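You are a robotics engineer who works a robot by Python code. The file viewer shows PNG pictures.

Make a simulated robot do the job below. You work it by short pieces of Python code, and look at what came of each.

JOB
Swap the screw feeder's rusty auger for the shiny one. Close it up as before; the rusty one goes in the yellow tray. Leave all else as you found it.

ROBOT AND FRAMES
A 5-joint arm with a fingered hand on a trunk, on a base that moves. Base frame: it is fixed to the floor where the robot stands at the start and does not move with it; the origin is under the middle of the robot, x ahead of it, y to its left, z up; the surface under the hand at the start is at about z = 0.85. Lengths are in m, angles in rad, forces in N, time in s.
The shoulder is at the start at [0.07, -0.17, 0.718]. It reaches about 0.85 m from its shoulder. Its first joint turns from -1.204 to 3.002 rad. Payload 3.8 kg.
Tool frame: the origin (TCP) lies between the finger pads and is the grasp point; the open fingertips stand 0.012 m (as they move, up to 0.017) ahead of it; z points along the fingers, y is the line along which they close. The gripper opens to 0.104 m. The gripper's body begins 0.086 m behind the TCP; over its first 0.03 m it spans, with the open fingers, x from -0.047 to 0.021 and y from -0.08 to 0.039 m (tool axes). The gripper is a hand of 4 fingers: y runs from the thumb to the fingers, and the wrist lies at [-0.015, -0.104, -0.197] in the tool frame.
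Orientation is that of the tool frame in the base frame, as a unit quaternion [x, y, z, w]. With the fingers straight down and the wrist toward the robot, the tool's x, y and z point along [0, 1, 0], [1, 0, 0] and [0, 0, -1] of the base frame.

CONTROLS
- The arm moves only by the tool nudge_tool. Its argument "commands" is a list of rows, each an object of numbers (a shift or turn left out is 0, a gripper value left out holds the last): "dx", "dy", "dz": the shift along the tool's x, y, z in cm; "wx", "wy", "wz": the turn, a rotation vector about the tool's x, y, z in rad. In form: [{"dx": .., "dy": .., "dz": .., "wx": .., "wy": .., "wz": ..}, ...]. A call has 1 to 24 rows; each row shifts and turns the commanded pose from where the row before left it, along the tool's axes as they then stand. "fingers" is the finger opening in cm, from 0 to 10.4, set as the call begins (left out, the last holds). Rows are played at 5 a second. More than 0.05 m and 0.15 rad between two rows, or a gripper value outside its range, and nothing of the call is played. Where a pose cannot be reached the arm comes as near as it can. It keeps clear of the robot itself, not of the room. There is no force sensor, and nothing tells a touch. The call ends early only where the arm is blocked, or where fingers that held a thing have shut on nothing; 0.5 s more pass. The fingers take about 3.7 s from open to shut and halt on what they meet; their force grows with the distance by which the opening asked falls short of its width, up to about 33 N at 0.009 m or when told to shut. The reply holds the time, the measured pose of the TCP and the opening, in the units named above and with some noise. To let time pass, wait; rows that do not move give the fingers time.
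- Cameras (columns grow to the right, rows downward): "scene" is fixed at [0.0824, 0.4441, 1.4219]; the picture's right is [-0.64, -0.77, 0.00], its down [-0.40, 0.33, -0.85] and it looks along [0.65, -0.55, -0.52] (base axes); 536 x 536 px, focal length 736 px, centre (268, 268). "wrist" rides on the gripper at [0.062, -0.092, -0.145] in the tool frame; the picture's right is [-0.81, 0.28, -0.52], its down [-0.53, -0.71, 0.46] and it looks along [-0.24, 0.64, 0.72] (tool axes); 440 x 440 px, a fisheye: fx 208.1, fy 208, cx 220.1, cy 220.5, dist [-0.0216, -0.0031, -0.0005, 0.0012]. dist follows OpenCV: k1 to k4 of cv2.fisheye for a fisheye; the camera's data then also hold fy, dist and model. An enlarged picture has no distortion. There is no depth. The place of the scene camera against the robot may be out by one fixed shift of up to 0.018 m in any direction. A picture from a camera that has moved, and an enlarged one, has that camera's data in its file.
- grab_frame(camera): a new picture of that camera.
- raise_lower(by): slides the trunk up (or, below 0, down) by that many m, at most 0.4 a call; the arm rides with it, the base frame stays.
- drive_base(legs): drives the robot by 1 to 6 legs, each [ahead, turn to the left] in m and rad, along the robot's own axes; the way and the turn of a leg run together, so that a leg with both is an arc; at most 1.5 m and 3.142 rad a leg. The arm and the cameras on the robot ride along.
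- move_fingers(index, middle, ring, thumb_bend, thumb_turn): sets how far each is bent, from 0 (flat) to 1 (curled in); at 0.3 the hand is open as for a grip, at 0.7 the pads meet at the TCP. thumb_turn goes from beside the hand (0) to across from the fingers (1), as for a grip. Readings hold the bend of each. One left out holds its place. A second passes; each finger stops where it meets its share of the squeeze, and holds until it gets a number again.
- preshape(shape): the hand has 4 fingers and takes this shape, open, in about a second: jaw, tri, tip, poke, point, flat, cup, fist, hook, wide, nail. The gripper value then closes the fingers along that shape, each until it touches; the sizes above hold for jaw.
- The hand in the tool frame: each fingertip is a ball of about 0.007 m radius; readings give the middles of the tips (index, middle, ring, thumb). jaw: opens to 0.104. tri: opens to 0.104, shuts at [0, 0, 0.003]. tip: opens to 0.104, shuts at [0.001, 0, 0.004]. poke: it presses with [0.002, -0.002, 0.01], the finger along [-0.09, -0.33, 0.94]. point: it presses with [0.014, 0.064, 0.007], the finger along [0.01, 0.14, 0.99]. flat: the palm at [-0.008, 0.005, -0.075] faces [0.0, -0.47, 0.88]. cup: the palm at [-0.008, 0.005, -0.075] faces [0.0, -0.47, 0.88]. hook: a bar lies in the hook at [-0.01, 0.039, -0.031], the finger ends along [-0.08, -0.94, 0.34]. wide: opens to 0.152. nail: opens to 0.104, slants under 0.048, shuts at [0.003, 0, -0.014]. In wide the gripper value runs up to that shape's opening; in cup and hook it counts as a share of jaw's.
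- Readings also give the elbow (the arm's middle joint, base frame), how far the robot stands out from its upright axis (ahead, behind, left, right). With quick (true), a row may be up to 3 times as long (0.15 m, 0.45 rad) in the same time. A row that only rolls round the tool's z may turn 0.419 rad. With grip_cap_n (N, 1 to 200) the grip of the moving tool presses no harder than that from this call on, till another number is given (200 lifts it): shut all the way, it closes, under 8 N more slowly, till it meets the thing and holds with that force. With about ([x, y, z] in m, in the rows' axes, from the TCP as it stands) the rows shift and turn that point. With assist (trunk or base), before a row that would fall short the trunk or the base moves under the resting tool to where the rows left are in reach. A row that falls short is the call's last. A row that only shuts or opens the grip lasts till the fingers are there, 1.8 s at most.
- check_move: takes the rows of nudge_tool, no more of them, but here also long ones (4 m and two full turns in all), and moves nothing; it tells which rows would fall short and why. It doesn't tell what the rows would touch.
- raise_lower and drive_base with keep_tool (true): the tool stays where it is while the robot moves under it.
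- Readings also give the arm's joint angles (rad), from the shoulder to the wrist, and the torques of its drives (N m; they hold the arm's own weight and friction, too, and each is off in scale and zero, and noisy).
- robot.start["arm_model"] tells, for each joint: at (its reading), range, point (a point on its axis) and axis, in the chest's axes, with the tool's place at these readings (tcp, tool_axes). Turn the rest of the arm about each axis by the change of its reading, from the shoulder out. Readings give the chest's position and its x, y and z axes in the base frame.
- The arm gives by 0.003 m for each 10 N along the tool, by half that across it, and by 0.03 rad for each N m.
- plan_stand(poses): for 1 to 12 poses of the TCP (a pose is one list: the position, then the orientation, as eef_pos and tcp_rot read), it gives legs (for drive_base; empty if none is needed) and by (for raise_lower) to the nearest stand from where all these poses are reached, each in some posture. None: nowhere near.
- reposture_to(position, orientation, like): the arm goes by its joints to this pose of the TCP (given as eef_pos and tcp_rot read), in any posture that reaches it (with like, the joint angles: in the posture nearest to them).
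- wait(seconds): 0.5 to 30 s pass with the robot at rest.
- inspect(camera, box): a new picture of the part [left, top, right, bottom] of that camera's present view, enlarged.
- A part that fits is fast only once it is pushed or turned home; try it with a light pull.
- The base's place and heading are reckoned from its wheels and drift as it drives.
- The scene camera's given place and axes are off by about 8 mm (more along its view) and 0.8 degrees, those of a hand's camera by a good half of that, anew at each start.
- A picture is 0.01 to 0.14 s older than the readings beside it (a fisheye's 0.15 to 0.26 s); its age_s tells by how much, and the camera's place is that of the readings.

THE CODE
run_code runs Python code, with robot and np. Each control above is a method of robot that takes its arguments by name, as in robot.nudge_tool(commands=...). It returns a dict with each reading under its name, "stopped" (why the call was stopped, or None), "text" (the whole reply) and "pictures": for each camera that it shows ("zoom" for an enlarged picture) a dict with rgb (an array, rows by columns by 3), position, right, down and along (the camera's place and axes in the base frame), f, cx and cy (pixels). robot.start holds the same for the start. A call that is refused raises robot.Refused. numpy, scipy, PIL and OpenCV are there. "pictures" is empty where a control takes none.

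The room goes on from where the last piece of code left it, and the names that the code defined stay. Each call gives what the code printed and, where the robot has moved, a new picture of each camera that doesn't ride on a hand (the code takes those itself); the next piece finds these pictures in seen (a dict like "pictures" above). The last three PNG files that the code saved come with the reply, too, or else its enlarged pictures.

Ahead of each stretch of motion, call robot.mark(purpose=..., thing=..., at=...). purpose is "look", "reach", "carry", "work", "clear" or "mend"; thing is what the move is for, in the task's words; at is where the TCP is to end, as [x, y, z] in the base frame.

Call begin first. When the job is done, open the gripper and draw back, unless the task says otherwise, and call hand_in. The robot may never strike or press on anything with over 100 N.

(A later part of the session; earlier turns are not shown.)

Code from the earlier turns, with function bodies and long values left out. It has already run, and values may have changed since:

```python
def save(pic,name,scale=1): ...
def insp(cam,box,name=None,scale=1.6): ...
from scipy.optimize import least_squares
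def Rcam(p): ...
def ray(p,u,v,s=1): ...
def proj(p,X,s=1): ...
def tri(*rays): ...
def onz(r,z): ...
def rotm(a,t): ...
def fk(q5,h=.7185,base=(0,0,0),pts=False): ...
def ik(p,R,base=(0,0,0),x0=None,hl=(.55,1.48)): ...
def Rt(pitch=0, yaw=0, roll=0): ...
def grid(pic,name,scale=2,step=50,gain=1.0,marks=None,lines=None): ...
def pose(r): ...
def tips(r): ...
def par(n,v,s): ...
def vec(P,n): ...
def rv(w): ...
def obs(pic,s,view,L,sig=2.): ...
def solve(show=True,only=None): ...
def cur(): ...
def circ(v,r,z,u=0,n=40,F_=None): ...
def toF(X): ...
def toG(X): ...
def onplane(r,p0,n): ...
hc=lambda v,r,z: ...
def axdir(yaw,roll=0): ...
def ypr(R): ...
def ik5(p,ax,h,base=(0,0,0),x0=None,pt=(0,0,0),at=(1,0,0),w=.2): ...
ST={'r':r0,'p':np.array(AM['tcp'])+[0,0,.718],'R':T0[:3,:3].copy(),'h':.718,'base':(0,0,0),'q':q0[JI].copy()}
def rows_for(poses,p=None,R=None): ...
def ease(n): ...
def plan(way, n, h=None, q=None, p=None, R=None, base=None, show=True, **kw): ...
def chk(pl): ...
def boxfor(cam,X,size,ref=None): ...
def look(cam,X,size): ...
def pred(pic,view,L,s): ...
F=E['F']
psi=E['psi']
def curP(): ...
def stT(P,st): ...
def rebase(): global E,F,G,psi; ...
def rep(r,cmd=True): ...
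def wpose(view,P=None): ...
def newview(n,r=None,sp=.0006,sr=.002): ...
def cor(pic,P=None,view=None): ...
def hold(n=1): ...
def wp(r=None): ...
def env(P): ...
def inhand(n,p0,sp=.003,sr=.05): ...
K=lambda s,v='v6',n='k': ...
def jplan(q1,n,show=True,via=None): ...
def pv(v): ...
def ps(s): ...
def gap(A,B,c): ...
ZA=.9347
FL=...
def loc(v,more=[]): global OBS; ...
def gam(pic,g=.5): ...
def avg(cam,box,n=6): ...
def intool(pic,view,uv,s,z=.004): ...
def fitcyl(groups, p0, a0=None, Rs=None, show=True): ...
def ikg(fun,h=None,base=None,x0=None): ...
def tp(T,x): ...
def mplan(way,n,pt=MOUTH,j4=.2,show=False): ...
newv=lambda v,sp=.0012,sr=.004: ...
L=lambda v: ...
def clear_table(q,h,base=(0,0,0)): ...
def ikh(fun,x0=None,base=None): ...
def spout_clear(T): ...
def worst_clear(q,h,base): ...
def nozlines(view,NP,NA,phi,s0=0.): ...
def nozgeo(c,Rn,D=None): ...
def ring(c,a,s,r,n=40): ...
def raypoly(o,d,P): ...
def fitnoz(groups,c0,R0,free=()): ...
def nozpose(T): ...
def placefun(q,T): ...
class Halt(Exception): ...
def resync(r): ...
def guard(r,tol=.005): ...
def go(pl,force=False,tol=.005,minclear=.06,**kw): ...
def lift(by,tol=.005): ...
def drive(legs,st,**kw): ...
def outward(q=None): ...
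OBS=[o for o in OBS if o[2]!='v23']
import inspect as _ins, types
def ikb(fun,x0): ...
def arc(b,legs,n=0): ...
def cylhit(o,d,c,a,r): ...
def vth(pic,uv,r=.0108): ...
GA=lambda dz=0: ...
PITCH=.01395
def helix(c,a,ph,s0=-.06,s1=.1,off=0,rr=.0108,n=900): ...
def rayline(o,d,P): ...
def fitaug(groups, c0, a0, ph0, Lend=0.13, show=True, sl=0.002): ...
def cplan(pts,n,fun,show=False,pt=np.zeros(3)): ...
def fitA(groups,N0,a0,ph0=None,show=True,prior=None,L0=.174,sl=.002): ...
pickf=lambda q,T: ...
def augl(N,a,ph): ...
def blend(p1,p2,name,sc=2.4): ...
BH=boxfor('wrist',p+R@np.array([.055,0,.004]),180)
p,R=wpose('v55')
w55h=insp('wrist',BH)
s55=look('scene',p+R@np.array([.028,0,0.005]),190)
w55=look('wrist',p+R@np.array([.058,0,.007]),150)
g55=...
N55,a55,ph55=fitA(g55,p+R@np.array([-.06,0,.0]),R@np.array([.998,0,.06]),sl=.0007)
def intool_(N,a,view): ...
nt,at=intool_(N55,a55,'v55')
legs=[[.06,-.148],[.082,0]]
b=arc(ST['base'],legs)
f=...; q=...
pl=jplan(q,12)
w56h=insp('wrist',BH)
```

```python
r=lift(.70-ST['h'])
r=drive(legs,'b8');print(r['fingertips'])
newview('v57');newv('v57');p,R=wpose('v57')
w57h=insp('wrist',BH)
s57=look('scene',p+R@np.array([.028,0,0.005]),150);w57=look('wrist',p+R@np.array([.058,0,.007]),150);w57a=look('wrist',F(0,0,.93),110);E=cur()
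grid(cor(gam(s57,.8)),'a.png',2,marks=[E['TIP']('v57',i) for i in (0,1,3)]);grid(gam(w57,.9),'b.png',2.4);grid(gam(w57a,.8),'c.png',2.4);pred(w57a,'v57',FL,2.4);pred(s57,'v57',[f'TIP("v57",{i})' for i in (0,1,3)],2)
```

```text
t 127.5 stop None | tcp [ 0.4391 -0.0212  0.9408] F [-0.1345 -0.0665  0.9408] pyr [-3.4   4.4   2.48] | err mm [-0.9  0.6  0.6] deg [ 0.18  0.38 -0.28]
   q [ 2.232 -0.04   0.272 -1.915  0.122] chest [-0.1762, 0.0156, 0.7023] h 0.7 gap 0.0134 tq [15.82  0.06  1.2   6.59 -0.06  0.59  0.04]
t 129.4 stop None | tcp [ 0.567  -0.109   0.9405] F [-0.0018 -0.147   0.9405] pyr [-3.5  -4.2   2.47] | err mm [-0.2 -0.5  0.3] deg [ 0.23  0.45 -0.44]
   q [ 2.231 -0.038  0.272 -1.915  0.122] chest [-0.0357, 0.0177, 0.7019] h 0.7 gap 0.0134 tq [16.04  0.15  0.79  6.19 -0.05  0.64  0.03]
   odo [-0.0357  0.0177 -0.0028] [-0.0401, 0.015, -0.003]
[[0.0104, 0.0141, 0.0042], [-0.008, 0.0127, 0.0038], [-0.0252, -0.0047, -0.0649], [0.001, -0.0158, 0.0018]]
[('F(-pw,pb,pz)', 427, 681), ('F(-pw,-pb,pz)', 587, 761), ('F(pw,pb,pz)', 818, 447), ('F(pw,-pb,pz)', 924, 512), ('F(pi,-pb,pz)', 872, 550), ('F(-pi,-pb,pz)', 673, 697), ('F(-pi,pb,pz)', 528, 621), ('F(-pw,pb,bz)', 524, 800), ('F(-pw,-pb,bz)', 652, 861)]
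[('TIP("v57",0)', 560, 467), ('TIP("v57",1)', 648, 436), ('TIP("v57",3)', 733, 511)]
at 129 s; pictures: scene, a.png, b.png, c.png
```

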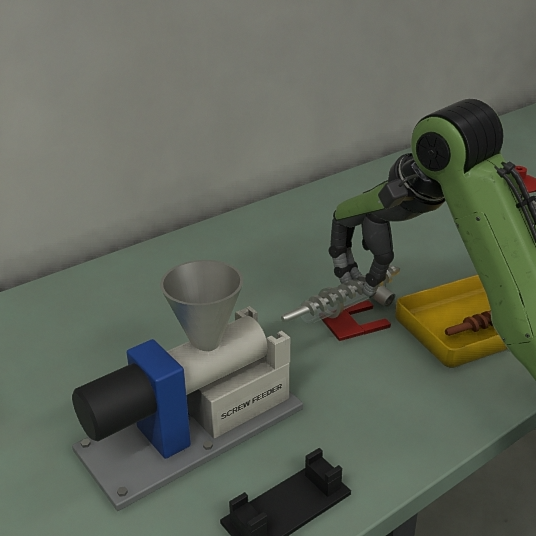

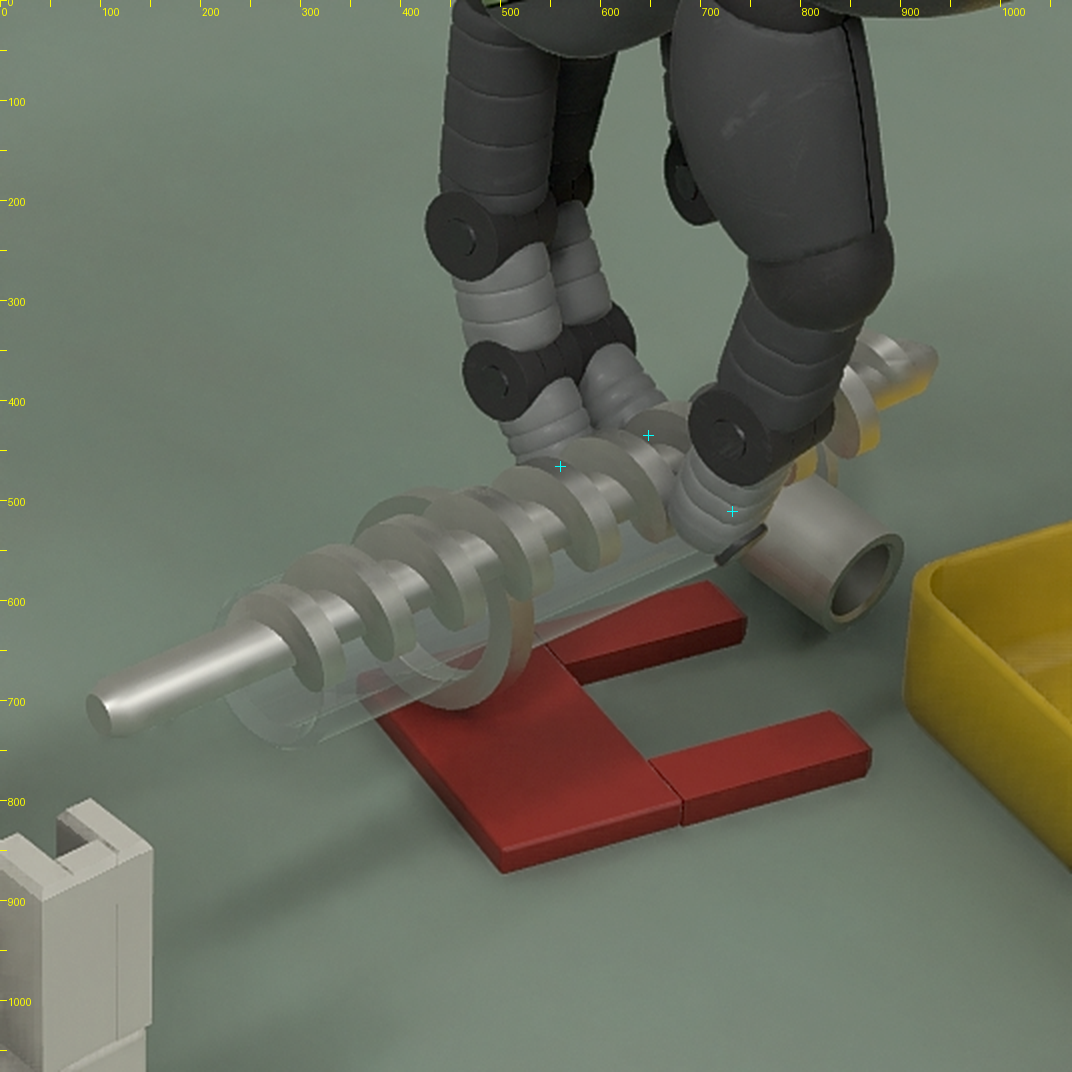

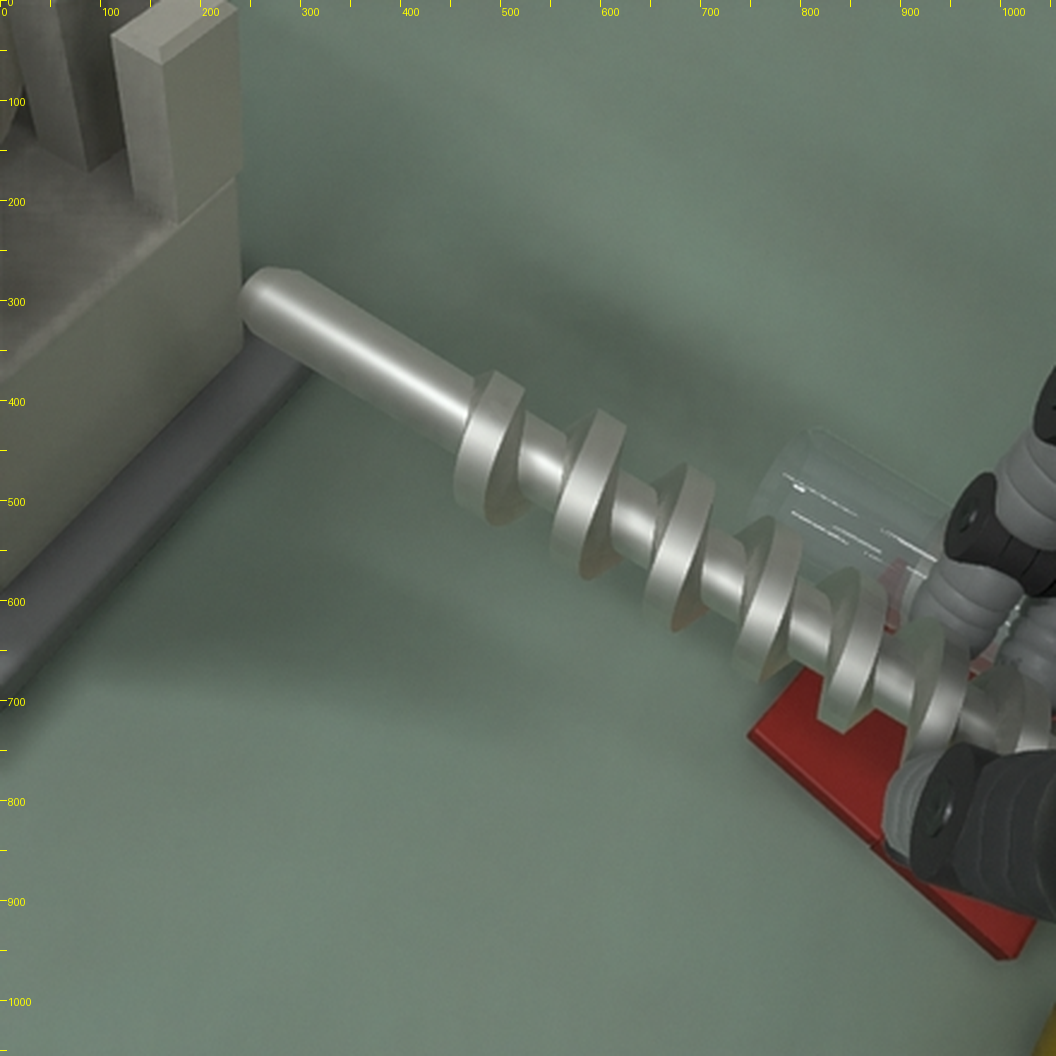

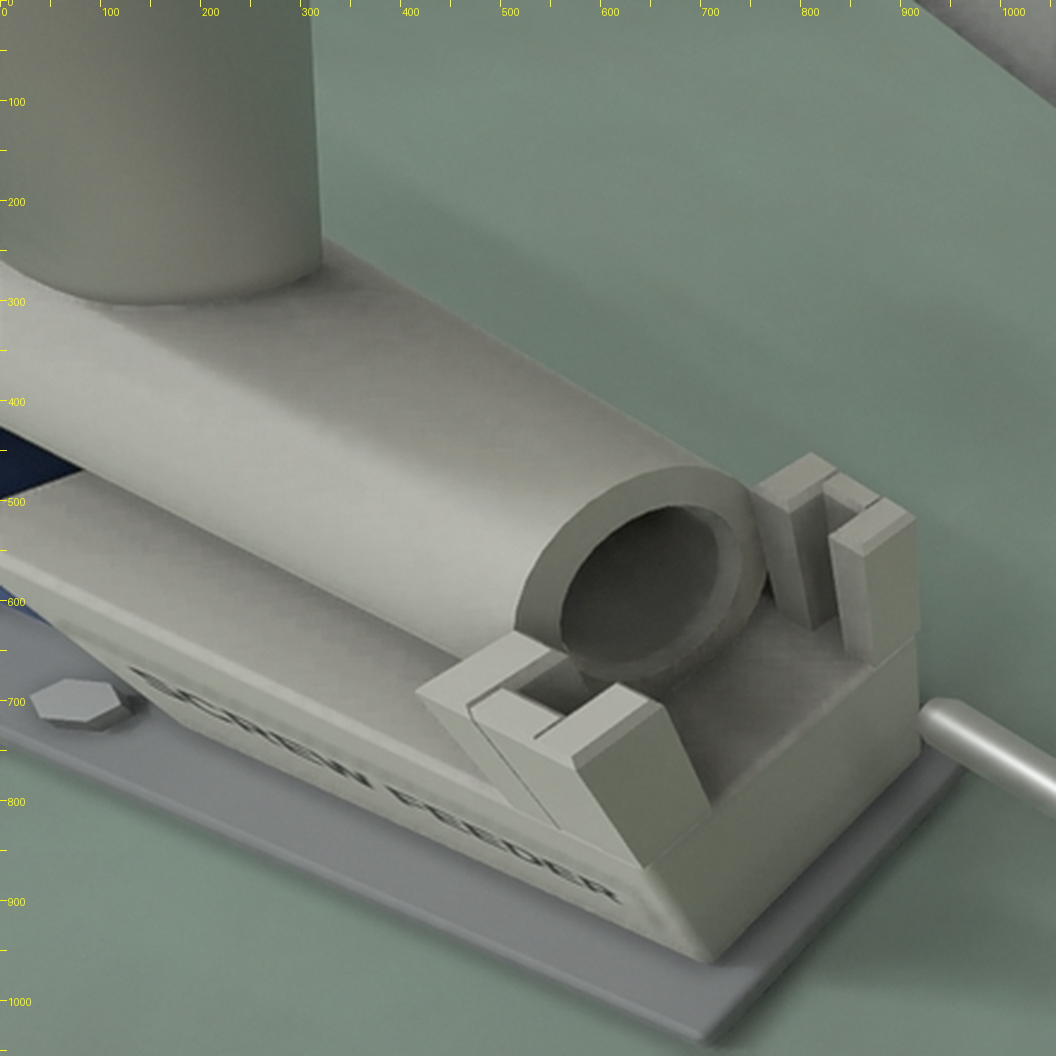

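```python
obs(w57a,2.4,'v57',list(zip(FL,*zip(*[(415,691),(574,768),(811,452),(917,518),(864,556),(662,705),(516,630),(513,808),(643,869)]))),3)
obs(s57,2,'v57',[('TIP("v57",3)',720,505)],5)
loc('v57');p,R=wpose('v57')
g57=[(w57,'v57',2.4,dict(end=[(239,304),(258,271)],s=[(340,294),(450,363),(300,358),(430,440)],f=[(614,417),(702,471),(470,512),(565,567),(830,726)],hf=[(500,450),(594,505),(684,560),(773,613),(860,662)],hr=[(467,450),(561,505),(652,560),(742,613),(830,662)])),
 (s57,'v57',2,dict(nose=[(929,345),(938,360)],end=[(86,706),(96,694),(111,720),(103,733)],s=[(150,661),(220,629),(160,717),(270,666)],f=[(320,549),(390,517),(457,490),(530,458),(335,685),(403,654),(474,623),(609,563),(868,451)],hr=[(298,635),(368,604),(438,574),(506,543),(573,513),(640,483)]))]
N57,a57,ph57=fitA(g57,p+R@nt,R@at,sl=.0007);nt,at=intool_(N57,a57,'v57')
for t in (.06,.14,.174): print(toF(N57+a57*t))
```

```text
b8x=-0.0024±0.0012; b8y=0.0023±0.0019; b8t=0.0020±0.0028
rms 0.31030022540061725
true tcp F [ 0.0002 -0.147   0.9406] [-3.5107 -4.1479  2.4962] cmd F [ 0.0001 -0.1464  0.9402] [-3.0332 -3.7155  2.2668]
nose [ 0.5646 -0.1721  0.9359] F [-0.0007 -0.21    0.9359] G [ 0.1447 -0.2913  0.9359] yaw,roll [-5.33 -0.23] ph 4.71 L 0.1767 cost 42.7 [ 0.2  0.2 -0.1 -0.3 -0.   0.6 -0.8 -0.8  0.3  0.3  1.   0.9  0.5  0.1  0.   0.2  1.   0.5  0.1  0.   0.1  0.1  0.1  0.3  0.7  0.1  0.1 -0.2  0.1 -1.1 -1.6
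 -0.3  0.  -0.2 -0.1 -0.5 -0.6 -0.5 -0.6 -0.2  1.1  1.   0.8  0.5  0.3  0.1  1.2]
nose [-0.0632  0.0002  0.0019] dir [0.9987 0.0235 0.0462] deg yaw 1.35 droop 2.65 at x=0 [0.     0.0017 0.0048]
[ 0.0015 -0.1501  0.9357]
[ 0.0044 -0.0701  0.9354]
[ 0.0057 -0.0361  0.9352]
at 129 s; pictures: none, as the robot has not moved
```

```python
s57b=avg('scene',boxfor('scene',N57+a57*.145,70),3);s57c=avg('scene',boxfor('scene',N57+a57*.04,70),3);w57b=avg('wrist',boxfor('wrist',N57+a57*.142,80),3);E=cur()
grid(gam(s57b,.9),'a.png',2,gain=1.3);grid(cor(gam(s57c,.9)),'b.png',2,gain=1.3,marks=[E['TIP']('v57',i) for i in (0,1,3)]);grid(gam(w57b,.9),'c.png',2.4,gain=1.2)
```

```text
at 129 s; pictures: a.png, b.png, c.png
```

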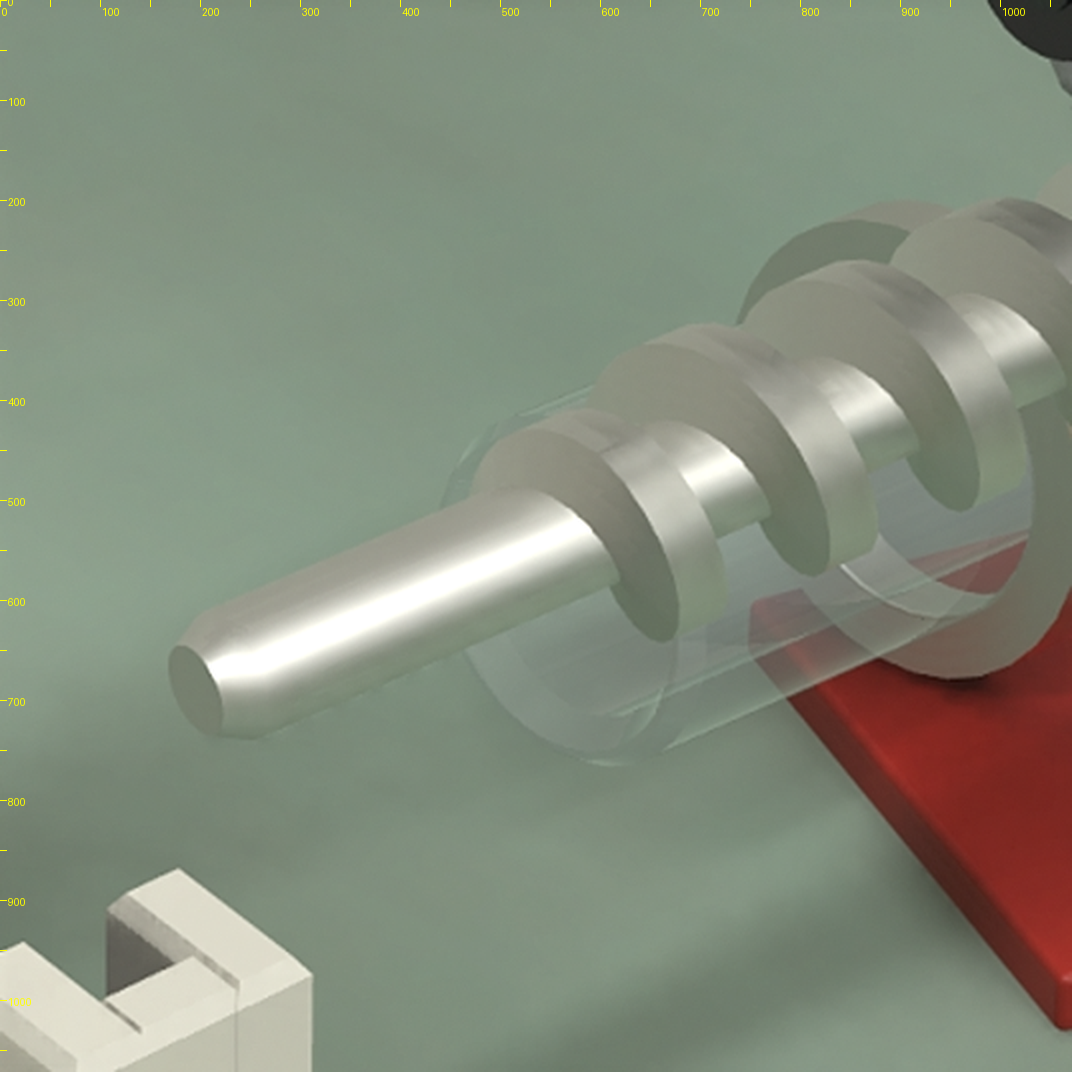

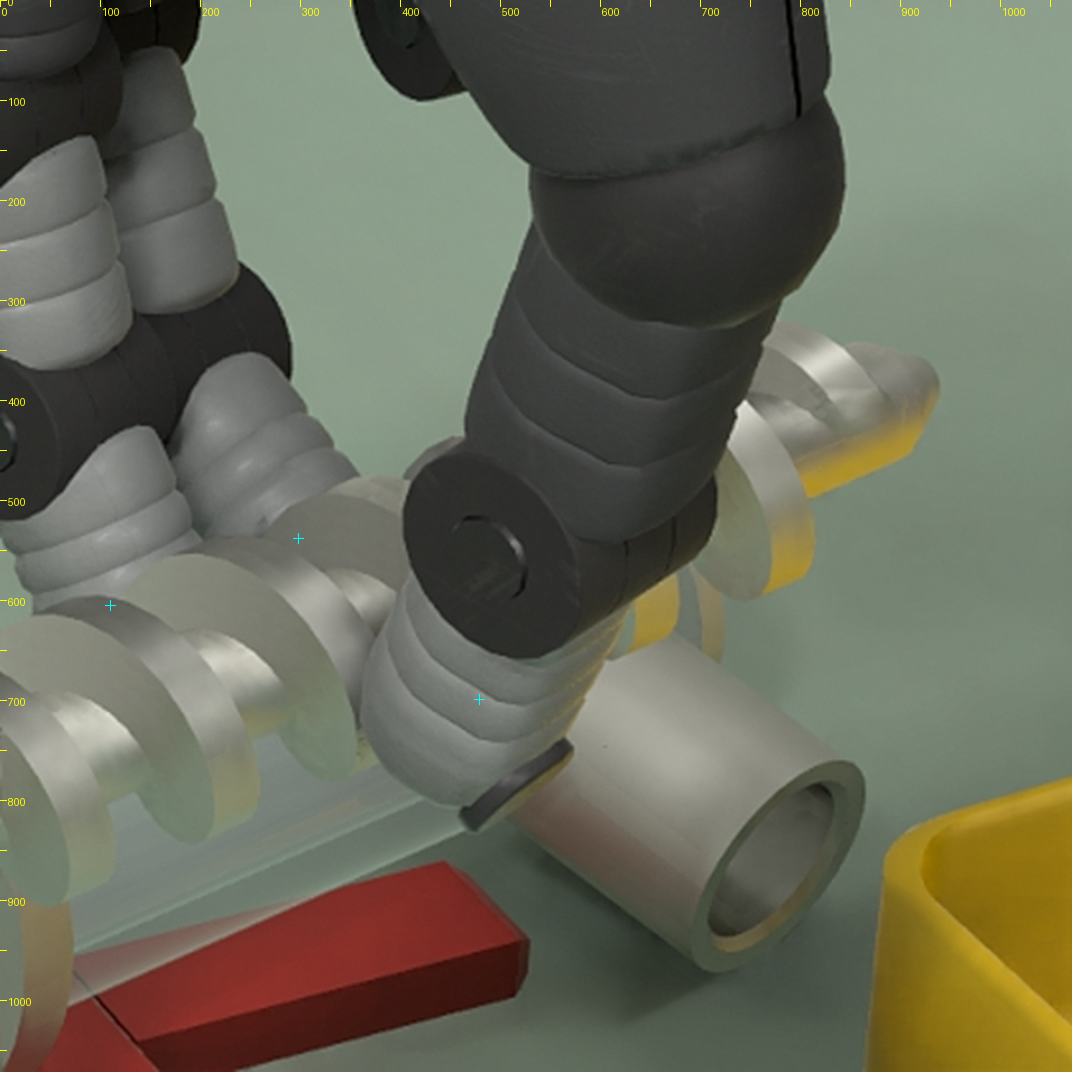

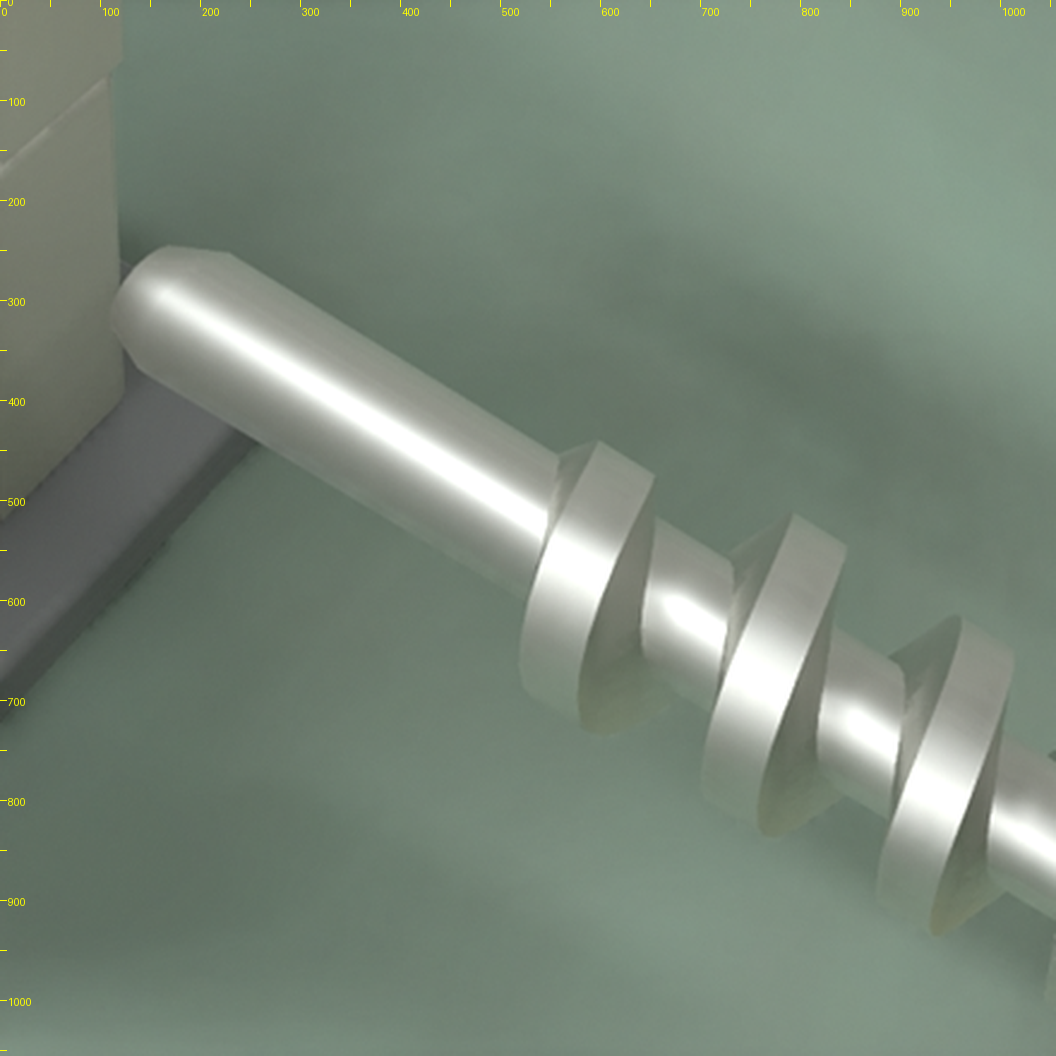

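```python
src=_ins.getsource(fitA).replace("s=.005,f=.0108","s=.0048,f=.0107").replace("L0+x[6],.003,40","L0+x[6],.0032,40");exec(src)
OBS[:]=[o for o in OBS if o[0] is not s57];obs(s57c,2,'v57',[('TIP("v57",3)',465,703)],10);loc('v57');p,R=wpose('v57')
gw=[(w57b,'v57',2.4,dict(end=[(110,315),(122,282),(165,246)],s=[(260,272),(520,432),(170,388),(480,574)],f=[(820,531),(988,633),(550,708),(732,812),(905,917)],hf=[(797,660),(770,740),(972,770),(945,850)],hr=[(733,660),(712,730),(908,770),(887,840)])),(w57,'v57',2.4,dict(f=[(830,726)],hf=[(773,613),(860,662)],hr=[(742,613),(830,662)]))]
gs=[(s57b,'v57',2,dict(end=[(168,665),(182,646),(222,700),(212,734),(185,712),(205,660)],s=[(250,593),(440,507),(300,720),(600,592)],f=[(680,327),(830,264),(980,203),(692,631),(842,565),(992,501)],hr=[(800,460),(828,530),(948,395),(978,470),(652,525)])),(s57c,'v57',2,dict(nose=[(925,360),(940,390)],s=[(840,483),(890,462)],f=[(785,590),(225,833)],hr=[(190,740),(335,675),(752,505)]))]
for gg in (gw+gs,gs,gw):
    N57,a57,ph57=fitA(gg,p+R@nt,R@at,sl=.0007,prior=(lambda c,a:[((R.T@(c-p))[0]+.0625)/.003]));intool_(N57,a57,'v57');print([toF(N57+a57*t) for t in (.06,.14,.174)])
```

```text
b8x=-0.0023±0.0012; b8y=0.0023±0.0019; b8t=0.0022±0.0028
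rms 0.3676835909829827
true tcp F [ 0.0003 -0.1468  0.9404] [-3.5084 -4.1375  2.5049] cmd F [ 0.0002 -0.1463  0.9402] [-3.0332 -3.7083  2.2668]
nose [ 0.5616 -0.1712  0.9384] F [-0.0038 -0.2093  0.9384] G [ 0.1417 -0.2906  0.9384] yaw,roll [-6.3  -0.97] ph 5.14 L 0.1763 cost 21.3 [ 0.2  0.1  0.  -0.  -0.   0.4  0.4 -0.6 -0.4  0.1 -0.2 -0.   0.2  0.4  0.2  0.5  0.3  0.4  0.1  0.4  0.2  0.4  0.7  0.3  0.6  0.3  0.3  0.1  0.1  0.   0.2
  0.3  0.6  0.1  0.2 -0.  -0.1 -0.2 -0.3 -0.3 -0.2  0.3  0.2  0.4  0.1  0.1  0.1  0.2 -0.   0.   0.  -0.2  0.2  0.1  0.2  1.  -0. ]
nose [-0.0626 -0.0031 -0.0005] dir [0.9975 0.0414 0.0581] deg yaw 2.37 droop 3.33 at x=0 [ 0.     -0.0005  0.0031]
[array([-0.0005, -0.1494,  0.9374]), array([ 0.0038, -0.0695,  0.936 ]), array([ 0.0056, -0.0356,  0.9354])]
nose [ 0.5632 -0.171   0.9368] F [-0.0021 -0.2091  0.9368] G [ 0.1433 -0.2904  0.9368] yaw,roll [-6.87 -1.39] ph 6.25 L 0.1737 cost 4.6 [ 0.3  0.2  0.1  0.3  0.1  0.2  0.1  0.5  0.2  0.4 -0.1 -0.1 -0.3 -0.1 -0.2 -0.   0.2  0.   0.2  0.1  0.1  0.   0.1 -0.1 -0.   0.1 -0.1  0.1  0.2  0.1 -0.1
  0. ]
nose [-0.0624 -0.0014  0.0009] dir [0.9966 0.0517 0.0649] deg yaw 2.96 droop 3.72 at x=0 [0.     0.0019 0.005 ]
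[array([ 0.0017, -0.1492,  0.9354]), array([ 0.0068, -0.0694,  0.9334]), array([ 0.009 , -0.0355,  0.9326])]
nose [ 0.5664 -0.1693  0.9289] F [ 0.001  -0.2072  0.9289] G [ 0.1464 -0.2885  0.9289] yaw,roll [-4.61  2.34] ph 5.98 L 0.1741 cost 3.9 [ 0.   0.   0.   0.2  0.2  0.2  0.2 -0.2  0.  -0.1 -0.3 -0.1  0.2  0.1  0.1  0.4  0.2  0.1  0.1  0.3  0.2  0.2  0.   0.2  0.   0.   0.2]
nose [-0.0608  0.0022  0.0087] dir [1.     0.0083 0.0024] deg yaw 0.48 droop 0.14 at x=0 [0.     0.0027 0.0089]
[array([ 0.0024, -0.1472,  0.9313]), array([ 0.0044, -0.0673,  0.9346]), array([ 0.0052, -0.0334,  0.936 ])]
at 129 s; pictures: none, as the robot has not moved
```

```python
def fitA(groups,N0,a0,show=True,prior=None,L0=.174,sl=.0005):
    e1=np.cross(a0,[0,0,1.]);e1/=np.linalg.norm(e1);e2=np.cross(e1,a0)
    rays=[(k,ray(cor(pic,view=view),*uv,s)) for pic,view,s,dd in groups for k,L in dd.items() for uv in L]
    def mk(x): a=a0+x[3]*e1+x[4]*e2;return N0+x[:3],a/np.linalg.norm(a)
    def f(x,hel=True):
        c,a=mk(x);out=[];f1=np.cross(a,[0,0,1.]);f1/=np.linalg.norm(f1);f2=np.cross(f1,a)
        for k,(o,d) in rays:
            if k in('hr','hf'):
                X=cylhit(o,d,c,a,.0107)-c;s_=X@a-(.002 if k=='hr' else -.002);e=s_-(np.arctan2(X@f1,X@f2)-x[5])/2/np.pi*PITCH
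                out.append(((e+PITCH/2)%PITCH-PITCH/2)*hel*.8)
            elif k=='end': out.append(rayline(o,d,ring(c,a,L0+x[6],.0031,40)))
            elif k=='nose': out.append(rayline(o,d,ring(c,a,0,.002,40)))
            elif k=='cone': out.append(rayline(o,d,ring(c,a,.005,.0048,40)))
            else: n=np.cross(a,d);out.append(abs((o-c)@n)/np.linalg.norm(n)-dict(s=.0048,f=.0107)[k])
        return np.r_[np.array(out)/.0003,x[6]/sl,prior(c,a) if prior else []]
    kw=dict(x_scale=[.001]*3+[.01,.01,.2,.001],loss='soft_l1')
    x=least_squares(lambda x:np.r_[f(x,False),x[:3]/.01],np.zeros(7),**kw).x
    if any(k in('hr','hf') for k,_ in rays):
        phs=np.arange(-3.14,3.14,.2);x[5]=phs[np.argmin([np.abs(f(np.r_[x[:5],t,x[6]])).sum() for t in phs])]
    s=least_squares(f,x,**kw);c,a=mk(s.x)
    if show: print('nose F',toF(c),'yaw-psi,roll',np.degrees([np.arctan2(-a[0],a[1])-psi,np.arcsin(a[2])]).round(2),'ph %.2f L %.4f'%(s.x[5],L0+s.x[6]),'cost %.1f'%s.cost,(s.fun*.3).round(1))
    return c,a,s.x[5]
for gg in (gs,gw,gw+gs):
    N57,a57,ph57=fitA(gg,p+R@nt,R@at);n_,a_=intool_(N57,a57,'v57');print([toF(N57+a57*t) for t in (.06,.14,.174)])
```

```text
nose F [-0.0028 -0.2083  0.9375] yaw-psi,roll [-3.47 -1.24] ph -0.08 L 0.1738 cost 5.3 [ 0.3  0.3  0.2  0.4  0.1  0.3  0.1  0.5  0.2  0.4 -0.1 -0.1 -0.3 -0.2 -0.2 -0.1  0.2 -0.   0.2 -0.1 -0.   0.   0.1 -0.1 -0.   0.1 -0.1  0.1 -0.2 -0.1 -0.1]
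nose [-0.0615 -0.0021  0.0003] dir [0.9969 0.0485 0.0624] deg yaw 2.78 droop 3.58 at x=0 [0.     0.0008 0.0041]
[array([ 0.0008, -0.1484,  0.9362]), array([ 0.0056, -0.0685,  0.9345]), array([ 0.0077, -0.0346,  0.9338])]
nose F [ 0.0009 -0.207   0.929 ] yaw-psi,roll [-1.45  2.26] ph -0.22 L 0.1740 cost 3.1 [ 0.   0.   0.   0.2  0.2  0.3  0.3 -0.2  0.  -0.1 -0.3 -0.1  0.1 -0.1 -0.1 -0.3  0.2 -0.1  0.1 -0.2  0.2  0.1 -0.   0.2 -0.   0. ]
nose [-0.0606  0.0021  0.0086] dir [0.9999 0.0095 0.0037] deg yaw 0.54 droop 0.21 at x=0 [0.     0.0026 0.0088]
[array([ 0.0024, -0.1471,  0.9314]), array([ 0.0044, -0.0671,  0.9346]), array([ 0.0053, -0.0332,  0.9359])]
nose F [-0.004  -0.2089  0.9386] yaw-psi,roll [-3.17 -1.05] ph -0.97 L 0.1759 cost 20.4 [ 0.3  0.1  0.  -0.  -0.   0.4  0.4 -0.6 -0.4  0.  -0.2 -0.1 -0.3 -0.4 -0.3 -0.4 -0.3 -0.4 -0.1 -0.4  0.1  0.3  0.6  0.2  0.5  0.3  0.4  0.1  0.2  0.1  0.3
  0.2  0.6  0.1  0.3 -0.  -0.1 -0.3 -0.3 -0.3 -0.2  0.3  0.2  0.3  0.1  0.1  0.   0.3 -0.   0.   0.1 -0.2  0.2 -0.1 -0.1  1.1]
nose [-0.0621 -0.0034 -0.0008] dir [0.9973 0.043  0.0594] deg yaw 2.46 droop 3.40 at x=0 [ 0.     -0.0007  0.0029]
[array([-0.0007, -0.149 ,  0.9375]), array([ 0.0037, -0.0691,  0.9361]), array([ 0.0056, -0.0352,  0.9355])]
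at 129 s; pictures: none, as the robot has not moved
```

```python
at=np.array([1,np.radians(2.5),np.radians(3.4)]);at/=np.linalg.norm(at);g0=np.array([0,-.0003,.0033]);nt=g0-at*.0613
for bt in (0,.03,.05,.07):
 for yw,dr in ((2.5,3.4),(-1,3)):
  a_=np.array([1,np.radians(yw),np.radians(dr)]);a_/=np.linalg.norm(a_);n_=g0-a_*.0613;b=(ST['base'][0],ST['base'][1],bt)
  o=[];q=np.r_[2.2,-.1,.28,-1.85,.2];hh=.70
  for v in (-.165,-.135,-.11,-.087):
    q,f=ikg(lambda q,T:np.r_[tp(T,n_)-F(0,v,ZA),.2*(T[:3,:3]@a_-axdir(psi))],base=b,h=hh,x0=q)
    o.append('%s e%.4f p%.0f c%.3f'%(q[1:4].round(2),np.abs(f[:6]).max(),np.degrees(ypr(fk(q,hh,b)[:3,:3]))[0],worst_clear(q,hh,b)))
  print(bt,yw,' | '.join(o))
 print('   shank after turn',toF(tp(fk(ST['q'],.7,b),nt+at*.174)))
```

```text
0 2.5 [-0.11  0.58 -2.  ] e0.0034 p1 c0.063 | [-0.15  0.64 -2.  ] e0.0007 p3 c0.056 | [-0.19  0.58 -1.96] e0.0000 p4 c0.065 | [-0.23  0.5  -1.91] e0.0000 p4 c0.078
0 -1 [-0.11  0.35 -1.93] e0.0000 p-2 c0.098 | [-0.15  0.3  -1.88] e0.0000 p-1 c0.102 | [-0.2   0.24 -1.83] e0.0000 p1 c0.104 | [-0.23  0.18 -1.77] e0.0000 p2 c0.105
   shank after turn [ 0.0052 -0.0332  0.9345]
0.03 2.5 [-0.08  0.5  -2.  ] e0.0027 p-1 c0.072 | [-0.12  0.56 -2.  ] e0.0006 p1 c0.064 | [-0.16  0.51 -1.96] e0.0000 p1 c0.072 | [-0.2   0.43 -1.9 ] e0.0000 p2 c0.085
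0.03 -1 [-0.08  0.04 -1.78] e0.0006 p-3 c0.096 | [-0.13  0.04 -1.76] e0.0000 p-2 c0.097 | [-0.17  0.04 -1.74] e0.0000 p-0 c0.099 | [-0.21  0.04 -1.71] e0.0004 p1 c0.100
   shank after turn [ 0.0043 -0.0147  0.9345]
0.05 2.5 [-0.06  0.45 -2.  ] e0.0019 p-2 c0.077 | [-0.1   0.51 -2.  ] e0.0003 p-1 c0.070 | [-0.14  0.45 -1.95] e0.0000 p-0 c0.080 | [-0.18  0.37 -1.89] e0.0000 p1 c0.092
0.05 -1 [-0.06  0.04 -1.8 ] e0.0027 p-4 c0.095 | [-0.11  0.04 -1.78] e0.0019 p-3 c0.096 | [-0.15  0.04 -1.75] e0.0017 p-1 c0.097 | [-0.19  0.04 -1.73] e0.0019 p0 c0.098
   shank after turn [ 0.0035 -0.0023  0.9345]
0.07 2.5 [-0.04  0.41 -2.  ] e0.0008 p-4 c0.082 | [-0.08  0.43 -1.98] e0.0000 p-2 c0.080 | [-0.13  0.36 -1.93] e0.0000 p-2 c0.091 | [-0.16  0.29 -1.87] e0.0000 p-1 c0.099
0.07 -1 [-0.04  0.04 -1.82] e0.0048 p-5 c0.094 | [-0.09  0.04 -1.79] e0.0038 p-3 c0.095 | [-0.13  0.04 -1.77] e0.0034 p-2 c0.096 | [-0.17  0.04 -1.75] e0.0035 p-1 c0.097
   shank after turn [0.0023 0.01   0.9345]
at 129 s; pictures: none, as the robot has not moved
```

```python
def insplan(v,n,du=0,dz=0,j4=.3,show=True,wd=.01):
    rt=nt+at*.141;T=fk(ST['q'],ST['h'],ST['base']);X=toF(tp(T,rt));j0=ST['q'][2]
    return cplan([F(du,X[1]+(v-X[1])*.4,ZA+dz),F(du,v,ZA+dz)],n,lambda q,T,t:np.r_[wd*(T[:3,:3]@at-axdir(psi)),.004*(q[2]-(j0+(j4-j0)*t))],show=show,pt=rt)
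pl=insplan(0.0,10);r=go(pl);print(r['fingertips'])
newview('v58');newv('v58');p,R=wpose('v58')
w58h=insp('wrist',BH);blend(w57h,w58h,'c.png')
s58=look('scene',F(0,-.065,.94),135);w58=look('wrist',F(0,-.02,.935),150);E=cur()
grid(cor(gam(s58,.8)),'a.png',2,marks=[E['TIP']('v58',i) for i in (0,1,3)]);grid(gam(w58,.8),'b.png',2.4);pred(w58,'v58',FL,2.4);pred(s58,'v58',[f'TIP("v58",{i})' for i in (0,1,3)],2)
```

```text
[ 0.5706 -0.1043  0.9414] [-2.2 -2.2  1.3] [ 2.2353 -0.0477  0.267  -1.8951  0.0924] 0.110
  [ 0.5701 -0.0984  0.9413] [-2.2 -2.2  1.3] [ 2.2333 -0.0573  0.2724 -1.8984  0.1019] 0.110
  [ 0.5696 -0.0913  0.9412] [-2.2 -2.2  1.3] [ 2.2308 -0.0689  0.2789 -1.902   0.1132] 0.109
  [ 0.569  -0.0835  0.9411] [-2.1 -2.2  1.2] [ 2.2281 -0.0818  0.2861 -1.9057  0.1258] 0.108
  [ 0.5692 -0.0752  0.9411] [-1.9 -2.2  1.3] [ 2.2248 -0.0953  0.2935 -1.9052  0.1388] 0.108
  [ 0.5697 -0.067   0.941 ] [-1.5 -2.2  1.3] [ 2.2214 -0.1086  0.3008 -1.903   0.1518] 0.107
  [ 0.5702 -0.0591  0.941 ] [-1.2 -2.1  1.3] [ 2.2182 -0.1212  0.3075 -1.9005  0.164 ] 0.106
  [ 0.5706 -0.052   0.9409] [-0.9 -2.1  1.3] [ 2.2153 -0.1325  0.3133 -1.8977  0.175 ] 0.105
  [ 0.5709 -0.0462  0.9408] [-0.6 -2.   1.4] [ 2.213  -0.1418  0.318  -1.895   0.1841] 0.105
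  [ 0.5712 -0.0419  0.9408] [-0.4 -2.   1.4] [ 2.2114 -0.1486  0.3213 -1.8928  0.1906] 0.104
t 131.9 stop None | tcp [ 0.5712 -0.0418  0.9394] F [-0.0014 -0.0796  0.9394] pyr [-0.68 -2.4   1.61] | err mm [-0.   0.1 -1.4] deg [ 0.19  0.32 -0.41]
   q [ 2.218 -0.148  0.304 -1.888  0.199] chest [-0.0361, 0.0178, 0.702] h 0.7 gap 0.0135 tq [15.79  1.03  0.62  6.27 -0.12  0.66  0.06]
   elbow clear 0.106
[[0.0104, 0.0141, 0.0042], [-0.0089, 0.0137, 0.0035], [-0.0252, -0.0047, -0.0649], [-0.0001, -0.0162, 0.0016]]
[('F(-pw,pb,pz)', 229, 574), ('F(-pw,-pb,pz)', 407, 671), ('F(pw,pb,pz)', 575, 209), ('F(pw,-pb,pz)', 698, 290), ('F(pi,-pb,pz)', 653, 349), ('F(-pi,-pb,pz)', 481, 574), ('F(-pi,pb,pz)', 318, 480), ('F(-pw,pb,bz)', 224, 685), ('F(-pw,-pb,bz)', 374, 764)]
[('TIP("v58",0)', 503, 514), ('TIP("v58",1)', 606, 467), ('TIP("v58",3)', 706, 573)]
at 132 s; pictures: scene, c.png, a.png, b.png
```

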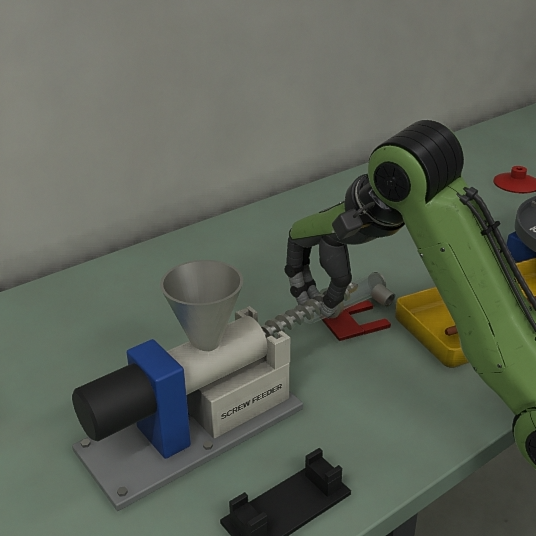

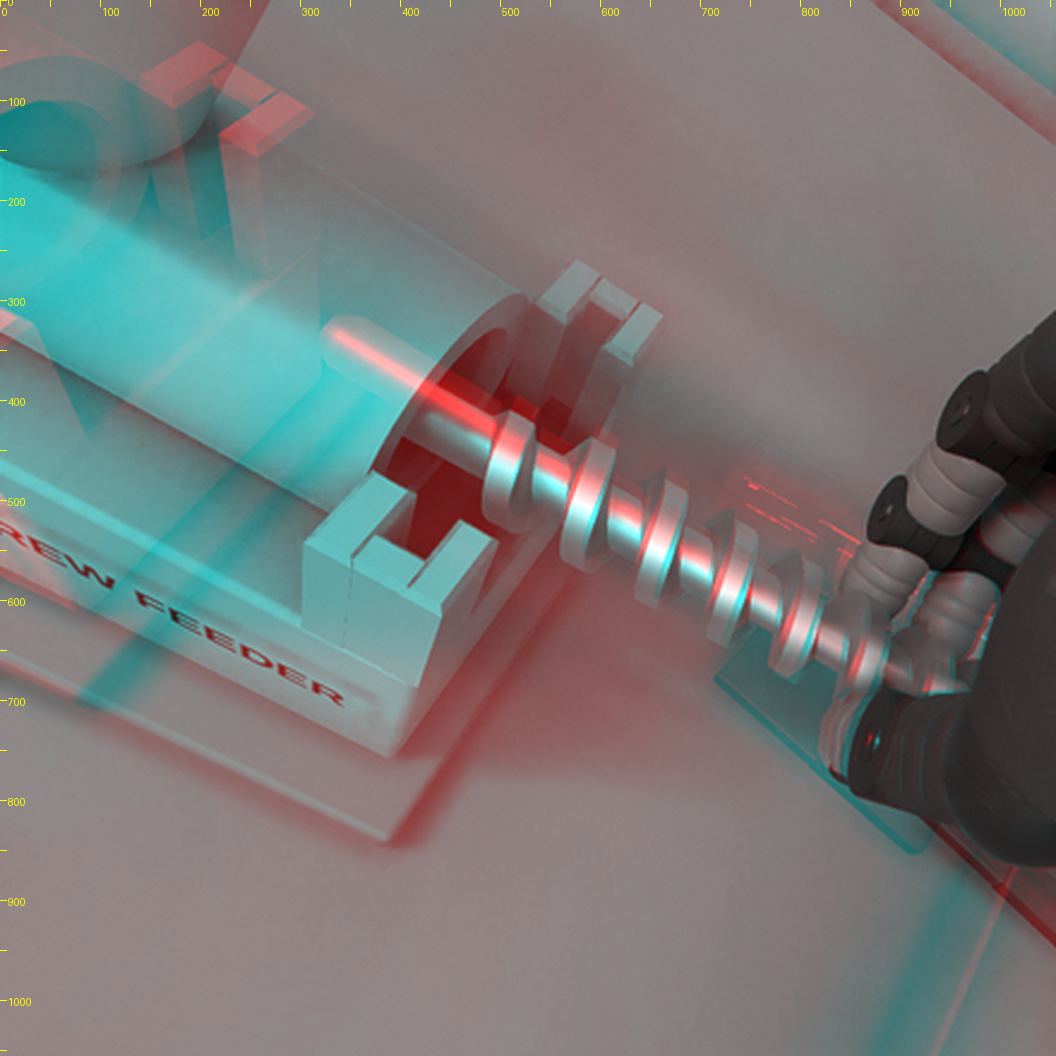

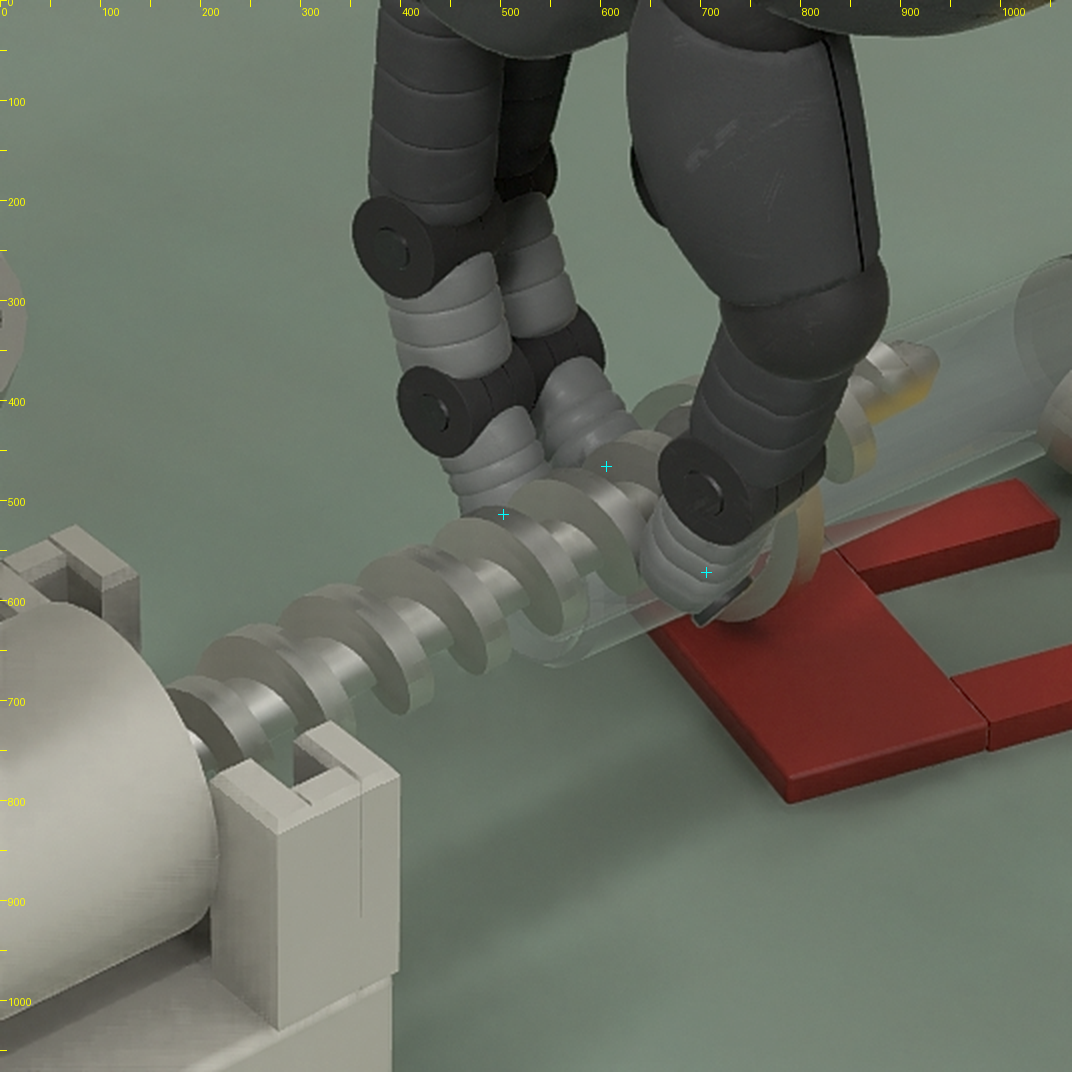

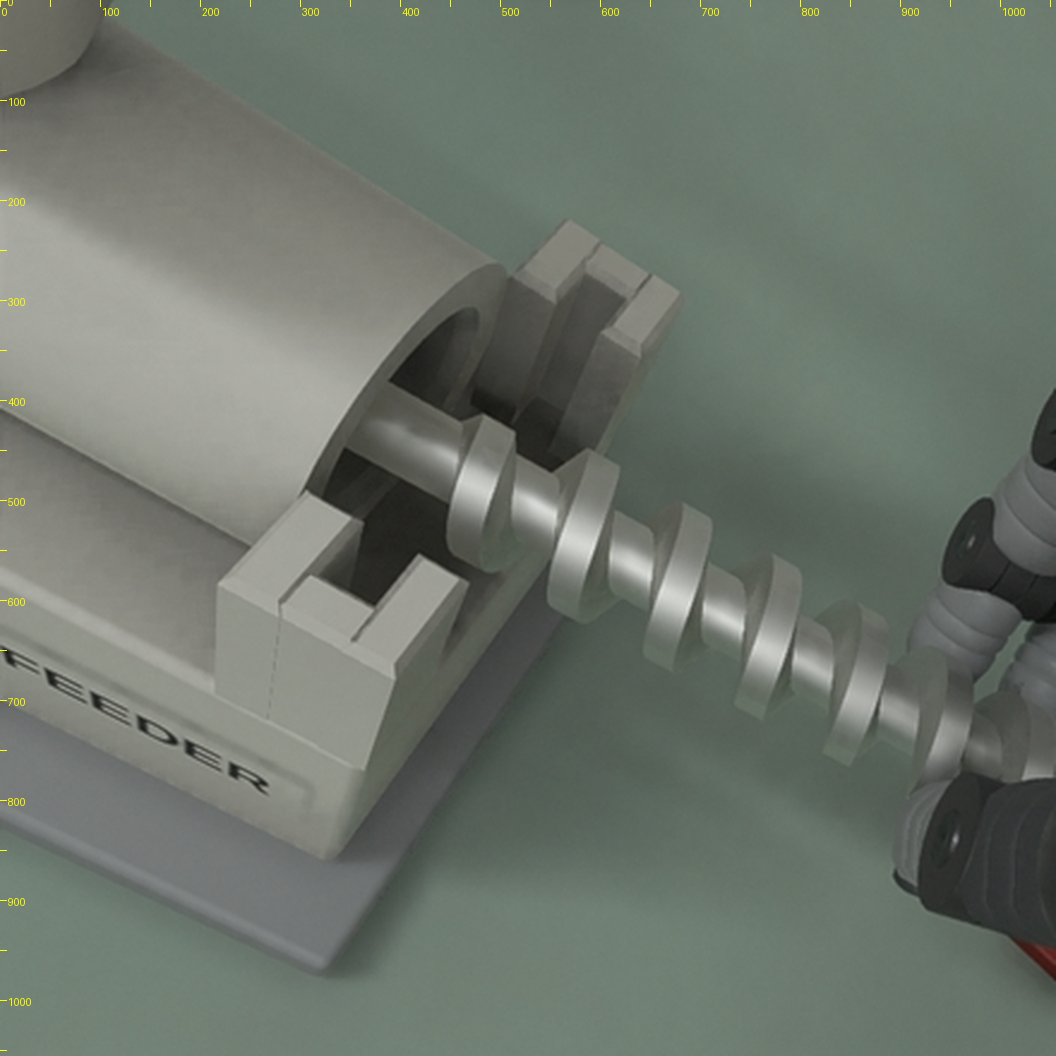

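```python
obs(w58,2.4,'v58',list(zip(FL,*zip(*[(216,582),(395,679),(568,219),(685,297),(641,356),(469,583),(307,491),(213,694),(363,770)]))),3)
s58b=avg('scene',boxfor('scene',F(0,-.035,.934),70),3);s58c=avg('scene',boxfor('scene',F(0,-.105,.937),70),3);w58b=avg('wrist',boxfor('wrist',F(0,-.03,.934),100),3)
grid(gam(s58b,.9),'a.png',2,gain=1.3);grid(cor(gam(s58c,.9)),'b.png',2,gain=1.3,marks=[E['TIP']('v58',i) for i in (0,1,3)]);grid(gam(w58b,.9),'c.png',2.4,gain=1.2)
```

```text
at 132 s; pictures: a.png, b.png, c.png
```

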